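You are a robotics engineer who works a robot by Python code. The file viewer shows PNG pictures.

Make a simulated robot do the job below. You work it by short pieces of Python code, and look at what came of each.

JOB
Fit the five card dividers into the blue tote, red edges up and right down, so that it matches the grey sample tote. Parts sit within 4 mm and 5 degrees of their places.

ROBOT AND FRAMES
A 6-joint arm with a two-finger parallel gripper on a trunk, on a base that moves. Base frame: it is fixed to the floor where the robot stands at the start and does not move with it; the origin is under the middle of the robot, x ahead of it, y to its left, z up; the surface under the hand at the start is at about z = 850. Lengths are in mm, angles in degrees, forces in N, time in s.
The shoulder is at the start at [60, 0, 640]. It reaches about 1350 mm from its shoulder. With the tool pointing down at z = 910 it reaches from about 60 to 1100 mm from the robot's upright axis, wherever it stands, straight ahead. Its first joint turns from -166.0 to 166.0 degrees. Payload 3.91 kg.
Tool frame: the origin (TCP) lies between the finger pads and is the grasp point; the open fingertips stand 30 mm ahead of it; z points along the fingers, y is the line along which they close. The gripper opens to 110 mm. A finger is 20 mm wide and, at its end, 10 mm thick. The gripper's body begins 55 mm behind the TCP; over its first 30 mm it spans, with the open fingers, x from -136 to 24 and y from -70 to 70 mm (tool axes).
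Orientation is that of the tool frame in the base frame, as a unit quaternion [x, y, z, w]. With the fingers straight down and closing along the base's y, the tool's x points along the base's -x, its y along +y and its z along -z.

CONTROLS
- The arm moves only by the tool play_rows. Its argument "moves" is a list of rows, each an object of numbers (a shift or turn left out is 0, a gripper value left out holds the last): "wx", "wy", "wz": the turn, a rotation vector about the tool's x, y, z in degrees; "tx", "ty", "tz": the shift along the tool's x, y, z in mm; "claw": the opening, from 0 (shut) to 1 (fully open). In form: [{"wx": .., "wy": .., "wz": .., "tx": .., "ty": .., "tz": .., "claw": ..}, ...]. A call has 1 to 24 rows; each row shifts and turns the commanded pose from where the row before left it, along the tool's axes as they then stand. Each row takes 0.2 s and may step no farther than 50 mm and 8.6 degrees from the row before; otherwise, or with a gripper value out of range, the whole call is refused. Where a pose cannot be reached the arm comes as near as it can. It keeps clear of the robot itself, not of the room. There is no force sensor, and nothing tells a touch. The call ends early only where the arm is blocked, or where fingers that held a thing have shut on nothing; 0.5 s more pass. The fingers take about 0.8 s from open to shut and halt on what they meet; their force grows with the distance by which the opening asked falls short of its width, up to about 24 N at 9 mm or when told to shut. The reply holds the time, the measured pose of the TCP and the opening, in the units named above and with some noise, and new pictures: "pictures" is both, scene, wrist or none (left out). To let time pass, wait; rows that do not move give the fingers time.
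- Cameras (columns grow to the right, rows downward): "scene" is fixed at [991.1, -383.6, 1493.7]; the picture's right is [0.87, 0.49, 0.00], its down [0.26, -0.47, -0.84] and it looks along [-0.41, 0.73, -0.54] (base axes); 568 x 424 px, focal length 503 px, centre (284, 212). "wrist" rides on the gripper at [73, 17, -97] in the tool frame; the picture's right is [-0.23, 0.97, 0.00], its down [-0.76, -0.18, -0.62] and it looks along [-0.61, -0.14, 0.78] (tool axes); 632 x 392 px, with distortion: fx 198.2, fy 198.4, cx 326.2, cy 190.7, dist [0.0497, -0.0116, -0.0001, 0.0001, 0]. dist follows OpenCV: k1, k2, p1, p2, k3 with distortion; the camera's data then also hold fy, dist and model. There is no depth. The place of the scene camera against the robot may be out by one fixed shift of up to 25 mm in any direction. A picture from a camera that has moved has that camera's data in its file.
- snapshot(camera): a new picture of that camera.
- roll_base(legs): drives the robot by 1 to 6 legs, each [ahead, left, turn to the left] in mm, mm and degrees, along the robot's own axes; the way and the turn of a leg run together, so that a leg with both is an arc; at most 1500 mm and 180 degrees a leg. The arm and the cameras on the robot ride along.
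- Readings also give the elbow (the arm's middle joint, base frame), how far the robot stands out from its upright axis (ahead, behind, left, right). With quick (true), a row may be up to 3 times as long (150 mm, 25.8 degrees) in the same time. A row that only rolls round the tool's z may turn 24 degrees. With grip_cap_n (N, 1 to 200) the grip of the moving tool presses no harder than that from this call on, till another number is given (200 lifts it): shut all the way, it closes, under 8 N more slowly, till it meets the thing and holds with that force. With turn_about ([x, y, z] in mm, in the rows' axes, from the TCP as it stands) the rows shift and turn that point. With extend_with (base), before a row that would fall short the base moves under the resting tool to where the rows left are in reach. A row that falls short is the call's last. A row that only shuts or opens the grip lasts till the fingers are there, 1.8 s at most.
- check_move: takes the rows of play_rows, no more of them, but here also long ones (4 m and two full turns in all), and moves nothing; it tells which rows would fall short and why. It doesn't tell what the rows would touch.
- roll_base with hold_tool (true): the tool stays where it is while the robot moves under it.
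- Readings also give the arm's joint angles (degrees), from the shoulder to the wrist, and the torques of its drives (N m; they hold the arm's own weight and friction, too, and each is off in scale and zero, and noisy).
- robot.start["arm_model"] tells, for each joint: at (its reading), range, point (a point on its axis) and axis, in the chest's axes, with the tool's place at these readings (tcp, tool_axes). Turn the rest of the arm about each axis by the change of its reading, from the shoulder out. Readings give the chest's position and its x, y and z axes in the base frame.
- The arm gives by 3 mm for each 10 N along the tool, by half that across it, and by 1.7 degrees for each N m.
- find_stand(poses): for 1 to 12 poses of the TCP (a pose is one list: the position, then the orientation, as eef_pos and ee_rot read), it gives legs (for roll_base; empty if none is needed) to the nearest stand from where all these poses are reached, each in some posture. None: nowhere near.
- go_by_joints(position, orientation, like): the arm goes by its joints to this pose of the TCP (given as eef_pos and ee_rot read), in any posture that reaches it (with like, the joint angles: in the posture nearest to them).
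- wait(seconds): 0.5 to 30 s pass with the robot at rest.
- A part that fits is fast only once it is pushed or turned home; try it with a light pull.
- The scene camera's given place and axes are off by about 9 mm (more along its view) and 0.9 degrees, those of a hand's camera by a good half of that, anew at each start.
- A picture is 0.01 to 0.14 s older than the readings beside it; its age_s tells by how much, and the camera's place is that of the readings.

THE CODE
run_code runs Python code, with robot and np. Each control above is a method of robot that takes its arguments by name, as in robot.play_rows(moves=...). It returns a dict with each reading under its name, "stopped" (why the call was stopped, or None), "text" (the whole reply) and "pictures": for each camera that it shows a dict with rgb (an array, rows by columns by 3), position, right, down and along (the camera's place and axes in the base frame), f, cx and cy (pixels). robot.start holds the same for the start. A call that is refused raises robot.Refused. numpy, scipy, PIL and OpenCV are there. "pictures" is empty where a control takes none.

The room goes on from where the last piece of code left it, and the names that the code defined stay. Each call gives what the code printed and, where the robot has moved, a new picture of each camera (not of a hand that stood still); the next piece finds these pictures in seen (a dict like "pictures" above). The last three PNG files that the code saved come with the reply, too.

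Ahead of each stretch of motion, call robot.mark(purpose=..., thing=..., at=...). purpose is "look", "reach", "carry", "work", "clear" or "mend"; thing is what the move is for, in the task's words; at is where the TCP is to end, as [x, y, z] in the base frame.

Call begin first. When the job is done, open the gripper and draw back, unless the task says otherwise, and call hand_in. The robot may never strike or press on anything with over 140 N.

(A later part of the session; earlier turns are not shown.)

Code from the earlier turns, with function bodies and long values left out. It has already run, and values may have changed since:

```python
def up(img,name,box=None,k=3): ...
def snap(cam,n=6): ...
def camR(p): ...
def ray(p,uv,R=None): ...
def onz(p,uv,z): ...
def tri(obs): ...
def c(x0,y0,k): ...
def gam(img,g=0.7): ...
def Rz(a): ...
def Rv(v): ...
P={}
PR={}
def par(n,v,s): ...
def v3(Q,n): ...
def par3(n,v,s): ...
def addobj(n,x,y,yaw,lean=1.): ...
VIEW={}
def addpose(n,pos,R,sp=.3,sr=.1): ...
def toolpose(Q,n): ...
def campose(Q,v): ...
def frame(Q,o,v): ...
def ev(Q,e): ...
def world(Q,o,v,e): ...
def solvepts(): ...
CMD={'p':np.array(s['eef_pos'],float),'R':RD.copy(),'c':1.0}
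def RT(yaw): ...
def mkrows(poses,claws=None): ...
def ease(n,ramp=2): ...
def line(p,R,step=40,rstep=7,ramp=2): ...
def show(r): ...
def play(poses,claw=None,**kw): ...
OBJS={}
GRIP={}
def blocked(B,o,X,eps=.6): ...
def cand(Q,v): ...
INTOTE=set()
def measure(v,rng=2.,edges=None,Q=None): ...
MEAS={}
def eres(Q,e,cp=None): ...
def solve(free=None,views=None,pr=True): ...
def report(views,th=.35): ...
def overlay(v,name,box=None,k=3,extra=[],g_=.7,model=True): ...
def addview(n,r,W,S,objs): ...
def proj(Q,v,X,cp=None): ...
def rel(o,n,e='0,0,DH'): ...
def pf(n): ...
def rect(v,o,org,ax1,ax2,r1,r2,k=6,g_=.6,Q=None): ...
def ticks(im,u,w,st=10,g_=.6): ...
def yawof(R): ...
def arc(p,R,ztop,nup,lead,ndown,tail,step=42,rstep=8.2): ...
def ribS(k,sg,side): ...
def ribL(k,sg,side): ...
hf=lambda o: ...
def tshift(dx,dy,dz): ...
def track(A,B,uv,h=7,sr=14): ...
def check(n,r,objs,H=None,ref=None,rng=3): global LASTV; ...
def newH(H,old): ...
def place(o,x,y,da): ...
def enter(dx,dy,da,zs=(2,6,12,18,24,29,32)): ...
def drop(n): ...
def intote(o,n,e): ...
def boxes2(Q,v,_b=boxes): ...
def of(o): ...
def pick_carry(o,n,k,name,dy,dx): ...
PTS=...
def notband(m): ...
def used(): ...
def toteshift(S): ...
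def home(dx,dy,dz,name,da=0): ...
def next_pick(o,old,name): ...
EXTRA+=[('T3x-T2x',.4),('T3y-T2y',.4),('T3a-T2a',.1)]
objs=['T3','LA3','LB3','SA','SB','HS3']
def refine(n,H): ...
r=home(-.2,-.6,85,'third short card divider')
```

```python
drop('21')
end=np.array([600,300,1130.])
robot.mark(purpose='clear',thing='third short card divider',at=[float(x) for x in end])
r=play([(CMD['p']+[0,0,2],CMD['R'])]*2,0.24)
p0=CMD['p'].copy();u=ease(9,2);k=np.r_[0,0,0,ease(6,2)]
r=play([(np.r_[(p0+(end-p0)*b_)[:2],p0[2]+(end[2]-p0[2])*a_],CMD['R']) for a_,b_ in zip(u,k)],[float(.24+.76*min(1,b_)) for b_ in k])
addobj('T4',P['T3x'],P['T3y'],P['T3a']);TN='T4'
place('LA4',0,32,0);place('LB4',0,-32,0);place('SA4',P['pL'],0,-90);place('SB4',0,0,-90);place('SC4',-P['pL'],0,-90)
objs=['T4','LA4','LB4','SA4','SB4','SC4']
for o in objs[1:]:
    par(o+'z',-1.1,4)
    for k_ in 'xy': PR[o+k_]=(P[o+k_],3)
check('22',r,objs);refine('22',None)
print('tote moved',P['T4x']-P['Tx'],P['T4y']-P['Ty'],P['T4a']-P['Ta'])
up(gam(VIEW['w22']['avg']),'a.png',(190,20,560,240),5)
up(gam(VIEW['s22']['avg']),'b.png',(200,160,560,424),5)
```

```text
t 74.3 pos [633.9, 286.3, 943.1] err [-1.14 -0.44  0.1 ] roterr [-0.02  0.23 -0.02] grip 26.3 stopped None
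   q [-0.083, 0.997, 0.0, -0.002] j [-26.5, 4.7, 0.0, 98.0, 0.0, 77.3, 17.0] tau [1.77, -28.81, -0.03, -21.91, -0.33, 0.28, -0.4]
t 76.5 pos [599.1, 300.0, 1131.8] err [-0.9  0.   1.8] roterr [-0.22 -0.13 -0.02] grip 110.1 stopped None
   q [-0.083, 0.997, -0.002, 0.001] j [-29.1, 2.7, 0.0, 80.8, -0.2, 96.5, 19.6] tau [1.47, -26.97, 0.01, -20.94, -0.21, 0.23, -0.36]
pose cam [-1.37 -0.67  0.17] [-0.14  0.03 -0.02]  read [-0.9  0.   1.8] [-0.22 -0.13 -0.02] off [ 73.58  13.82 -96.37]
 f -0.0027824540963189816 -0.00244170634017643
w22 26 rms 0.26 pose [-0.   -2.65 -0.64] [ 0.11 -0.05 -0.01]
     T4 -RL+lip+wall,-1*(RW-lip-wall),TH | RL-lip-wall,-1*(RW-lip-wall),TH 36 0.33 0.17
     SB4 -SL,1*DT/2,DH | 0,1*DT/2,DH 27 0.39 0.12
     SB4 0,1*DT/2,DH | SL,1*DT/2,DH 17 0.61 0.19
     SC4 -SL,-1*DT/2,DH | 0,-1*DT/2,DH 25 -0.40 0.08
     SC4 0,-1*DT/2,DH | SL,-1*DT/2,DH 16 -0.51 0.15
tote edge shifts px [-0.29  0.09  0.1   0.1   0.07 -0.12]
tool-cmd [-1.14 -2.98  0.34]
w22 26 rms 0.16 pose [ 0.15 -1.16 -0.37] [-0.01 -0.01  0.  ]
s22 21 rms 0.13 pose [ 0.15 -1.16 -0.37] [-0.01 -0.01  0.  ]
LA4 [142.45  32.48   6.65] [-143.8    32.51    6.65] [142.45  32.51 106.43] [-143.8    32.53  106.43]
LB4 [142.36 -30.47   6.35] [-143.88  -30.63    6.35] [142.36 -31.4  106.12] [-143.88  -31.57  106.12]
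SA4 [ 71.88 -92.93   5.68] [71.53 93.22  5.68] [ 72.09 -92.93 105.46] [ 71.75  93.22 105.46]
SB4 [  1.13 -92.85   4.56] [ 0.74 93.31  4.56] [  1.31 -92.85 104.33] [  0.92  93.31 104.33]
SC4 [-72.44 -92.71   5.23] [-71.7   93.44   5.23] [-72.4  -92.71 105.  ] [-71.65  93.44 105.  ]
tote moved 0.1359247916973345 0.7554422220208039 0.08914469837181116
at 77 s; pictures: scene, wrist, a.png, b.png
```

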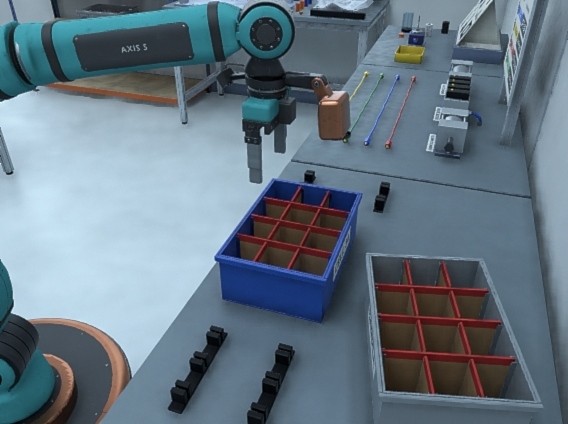

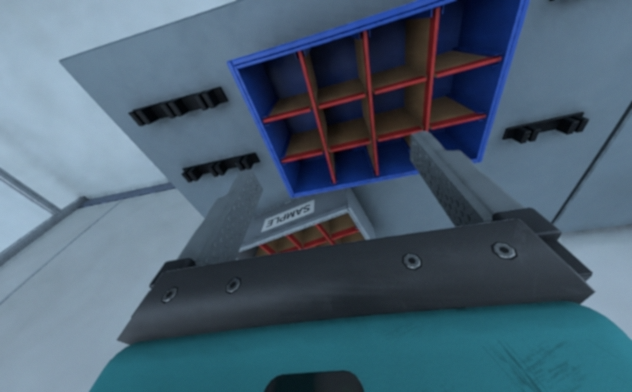

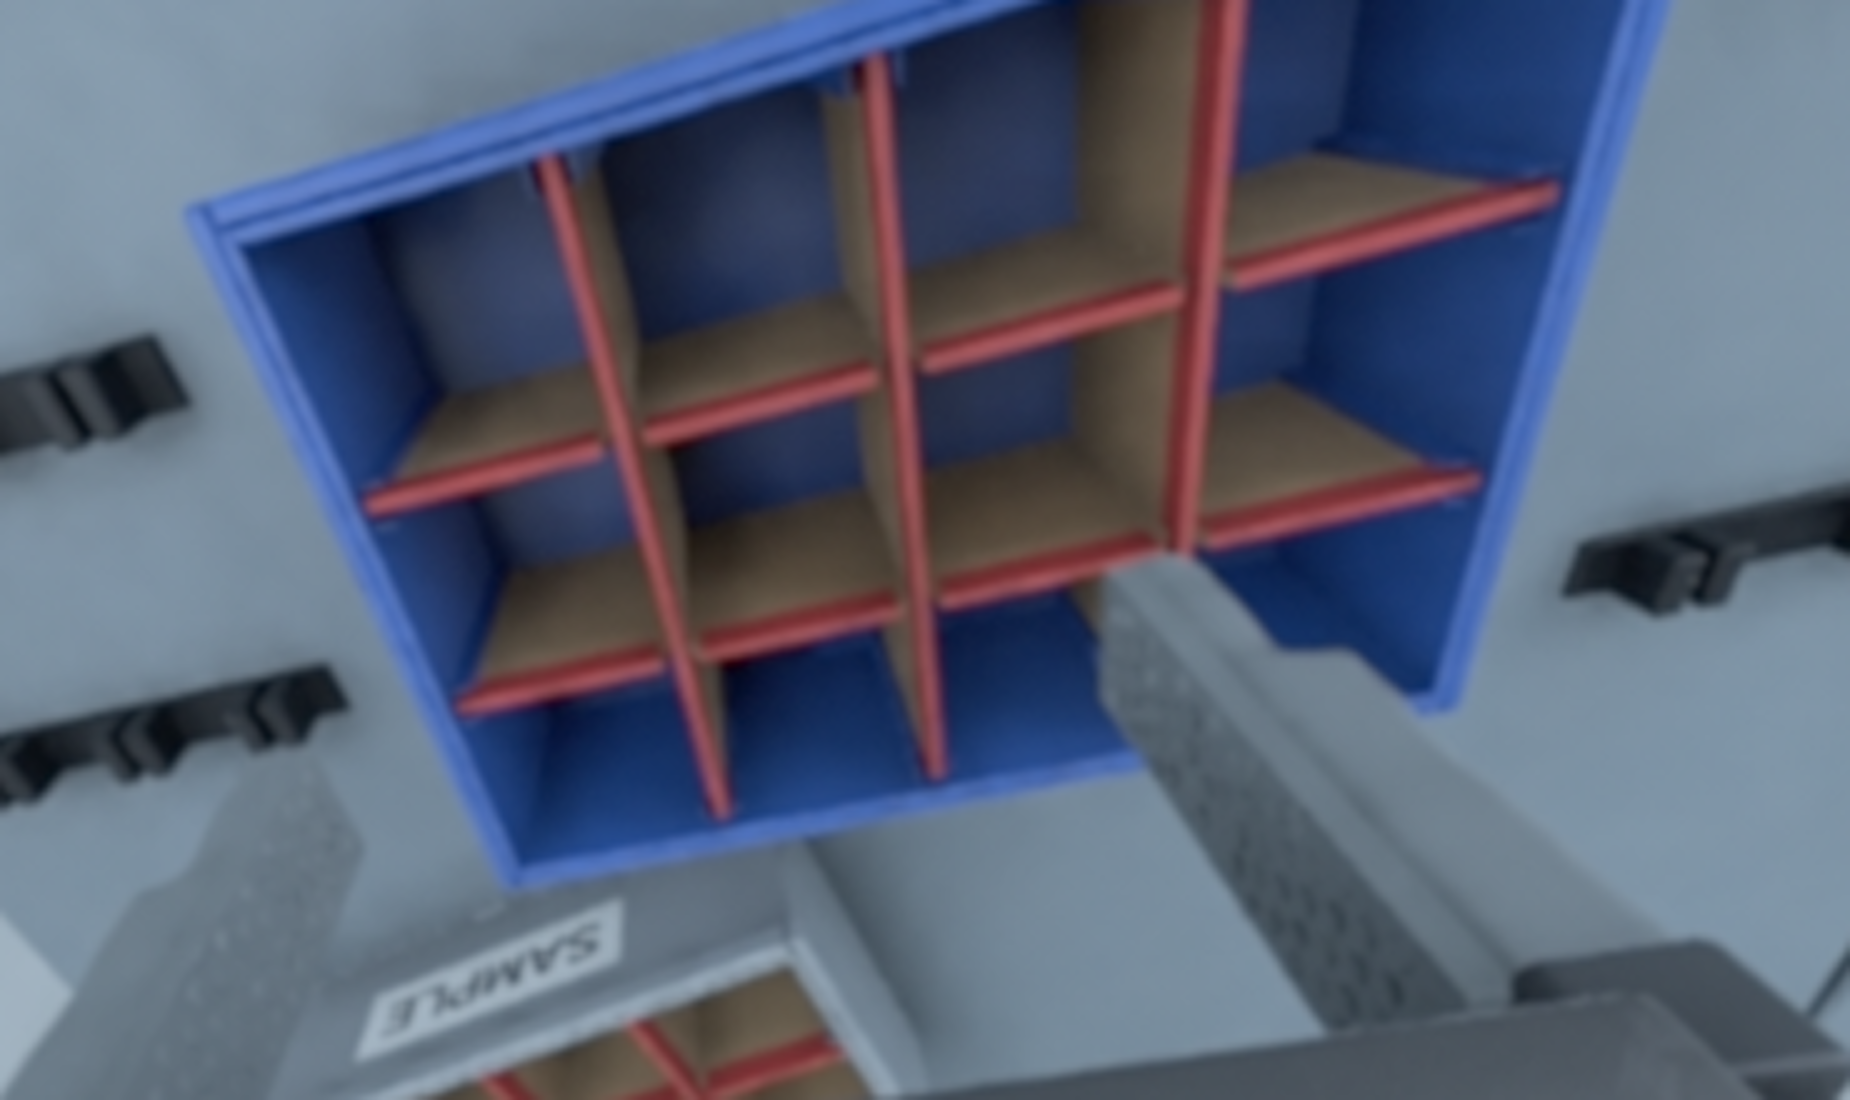

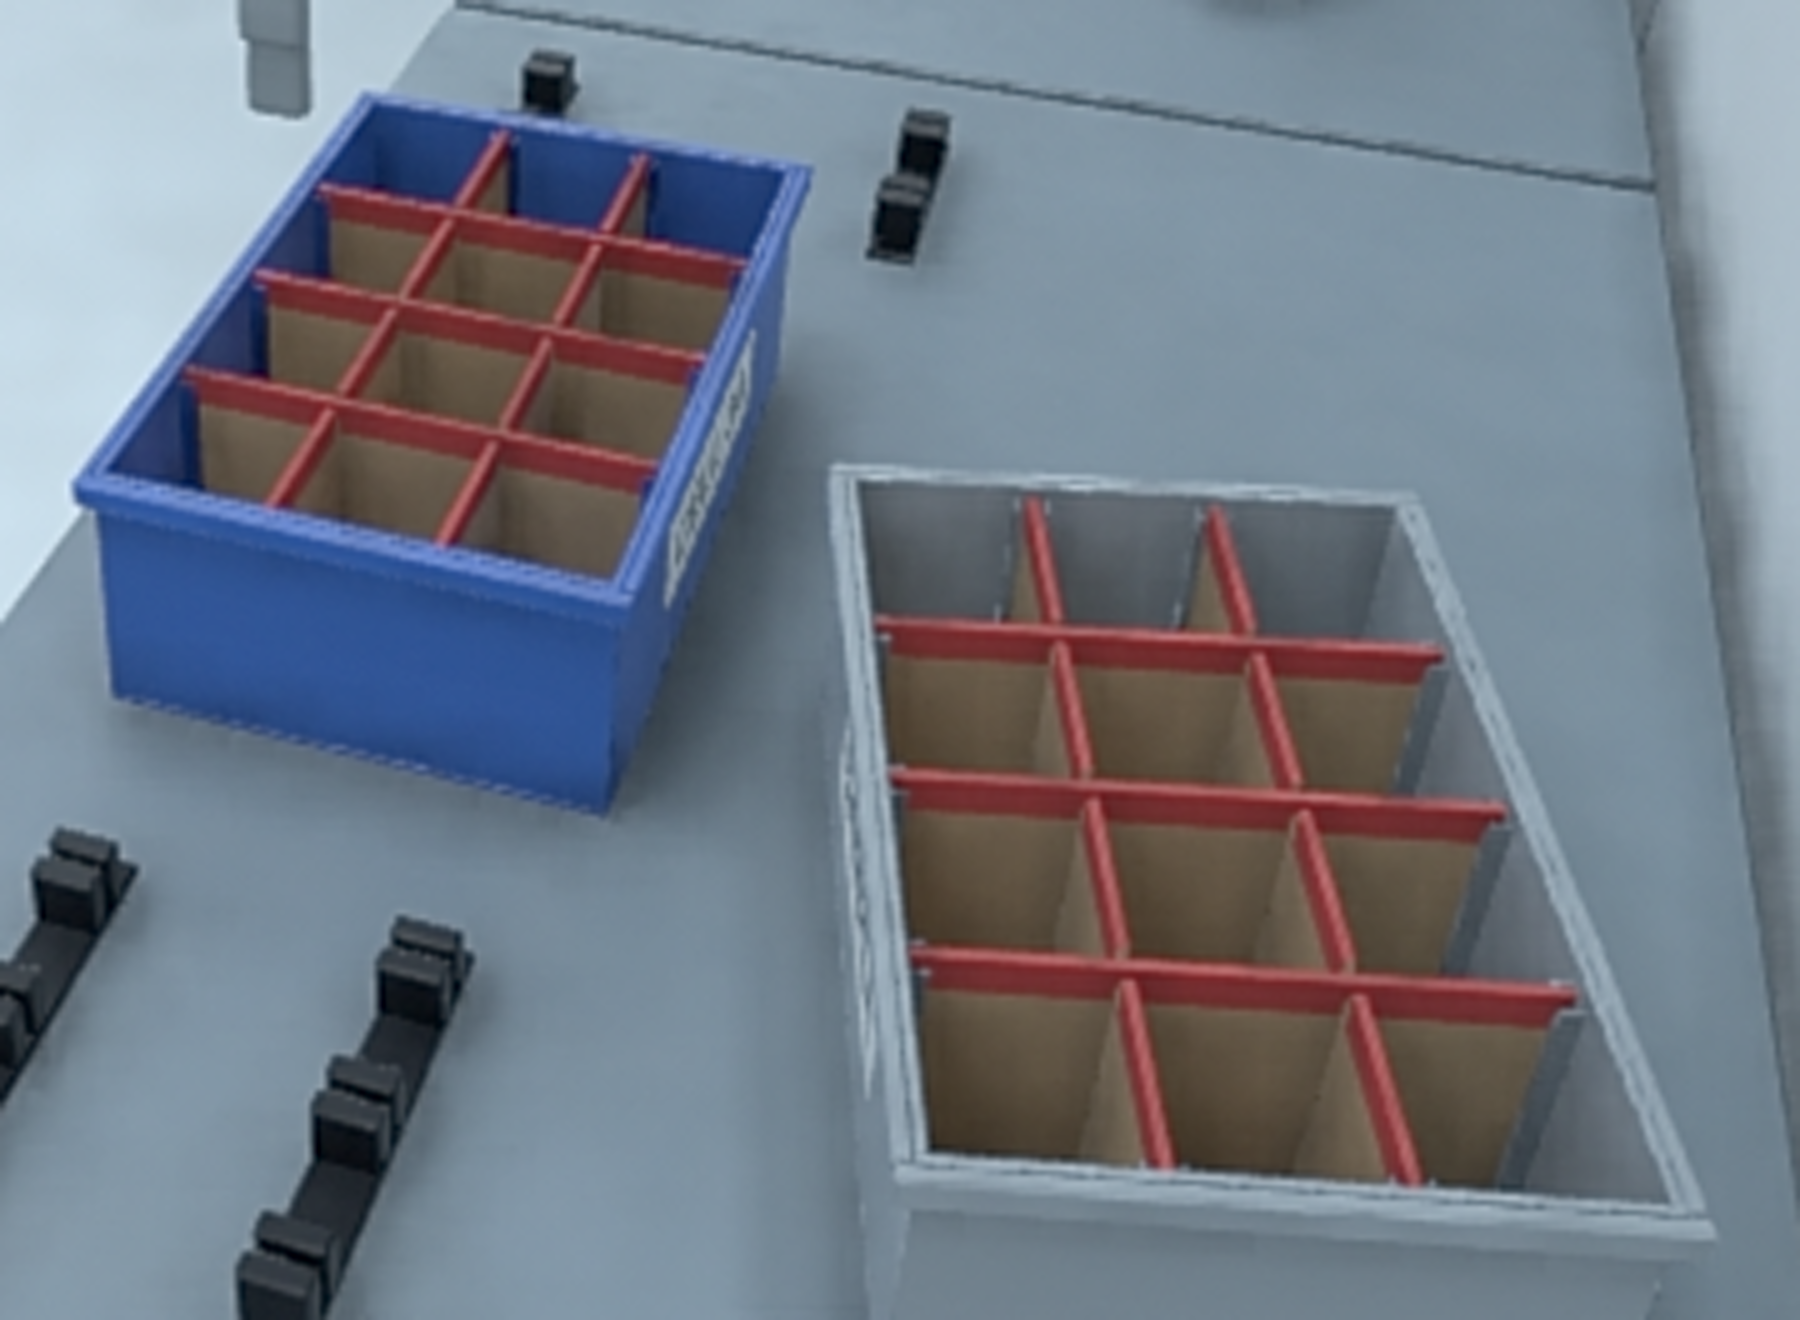

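```python
q=c(355,245,7)
addobj('TG',925,215,105);keepTN=TN;TN='TG'
addpose('g',*toolpose(P,'22'));GRIP['g']=110;VIEW['sg']=VIEW['s22'];OBJS['sg']=['TG']
PTS+=[('sg','TG','RL,RW,TH',q(76,55)),('sg','TG','RL,-RW,TH',q(897,96)),('sg','TG','-RL,-RW,TH',q(1320,1125)),('sg','TG','-RL,RW,TH',q(166,1052))]
solve(of('TG'),['sg']);MEAS['sg']=[m for m in measure('sg',1.2) if 'wall' in m['a']];solve(of('TG'),['sg']);report(['sg'])
def heights(T,v):
    out=[]
    for k_ in(-1,0,1):
        ms=measure(v,2,edges=[(T,f'{k_}*pL-DT/2,{y0},105-RB',f'{k_}*pL-DT/2,{y1},105-RB',1) for y0,y1 in((-80,-42),(-22,22),(45,80))])
        zs=[]
        for m in ms:
            r0=eres(P,m).mean();m2=dict(m,a=m['a']+'+1',b=m['b']+'+1');zs.append(105-r0/(eres(P,m2).mean()-r0))
        out.append(np.round(zs,1))
    return out
print('sample',heights('TG','sg'));print('blue',heights('T4','s22'));TN=keepTN
```

```text
TGx 937.97±0.47; TGy 227.96±0.86; TGa 113.40±0.18 f -0.0027824540963189816 -0.00244170634017643
TGx 938.36±0.20; TGy 227.66±0.32; TGa 113.51±0.10 f -0.0027824540963189816 -0.00244170634017643
sg 2 rms 0.14 pose [0. 0. 0.] [0. 0. 0.]
    pt ('TG', '-RL,-RW,TH') [0.29 1.48]
sample [array([103.3, 103.3, 103.2]), array([103.6, 103.5, 103.6]), array([103.8, 103.8, 103.9])]
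blue [array([103.9, 104.1]), array([103.9, 104.1, 104.3]), array([104.1, 104.3, 104.2])]
at 77 s; pictures: none, as the robot has not moved
```

Request:
hand_in()

```text
Handed in.
```

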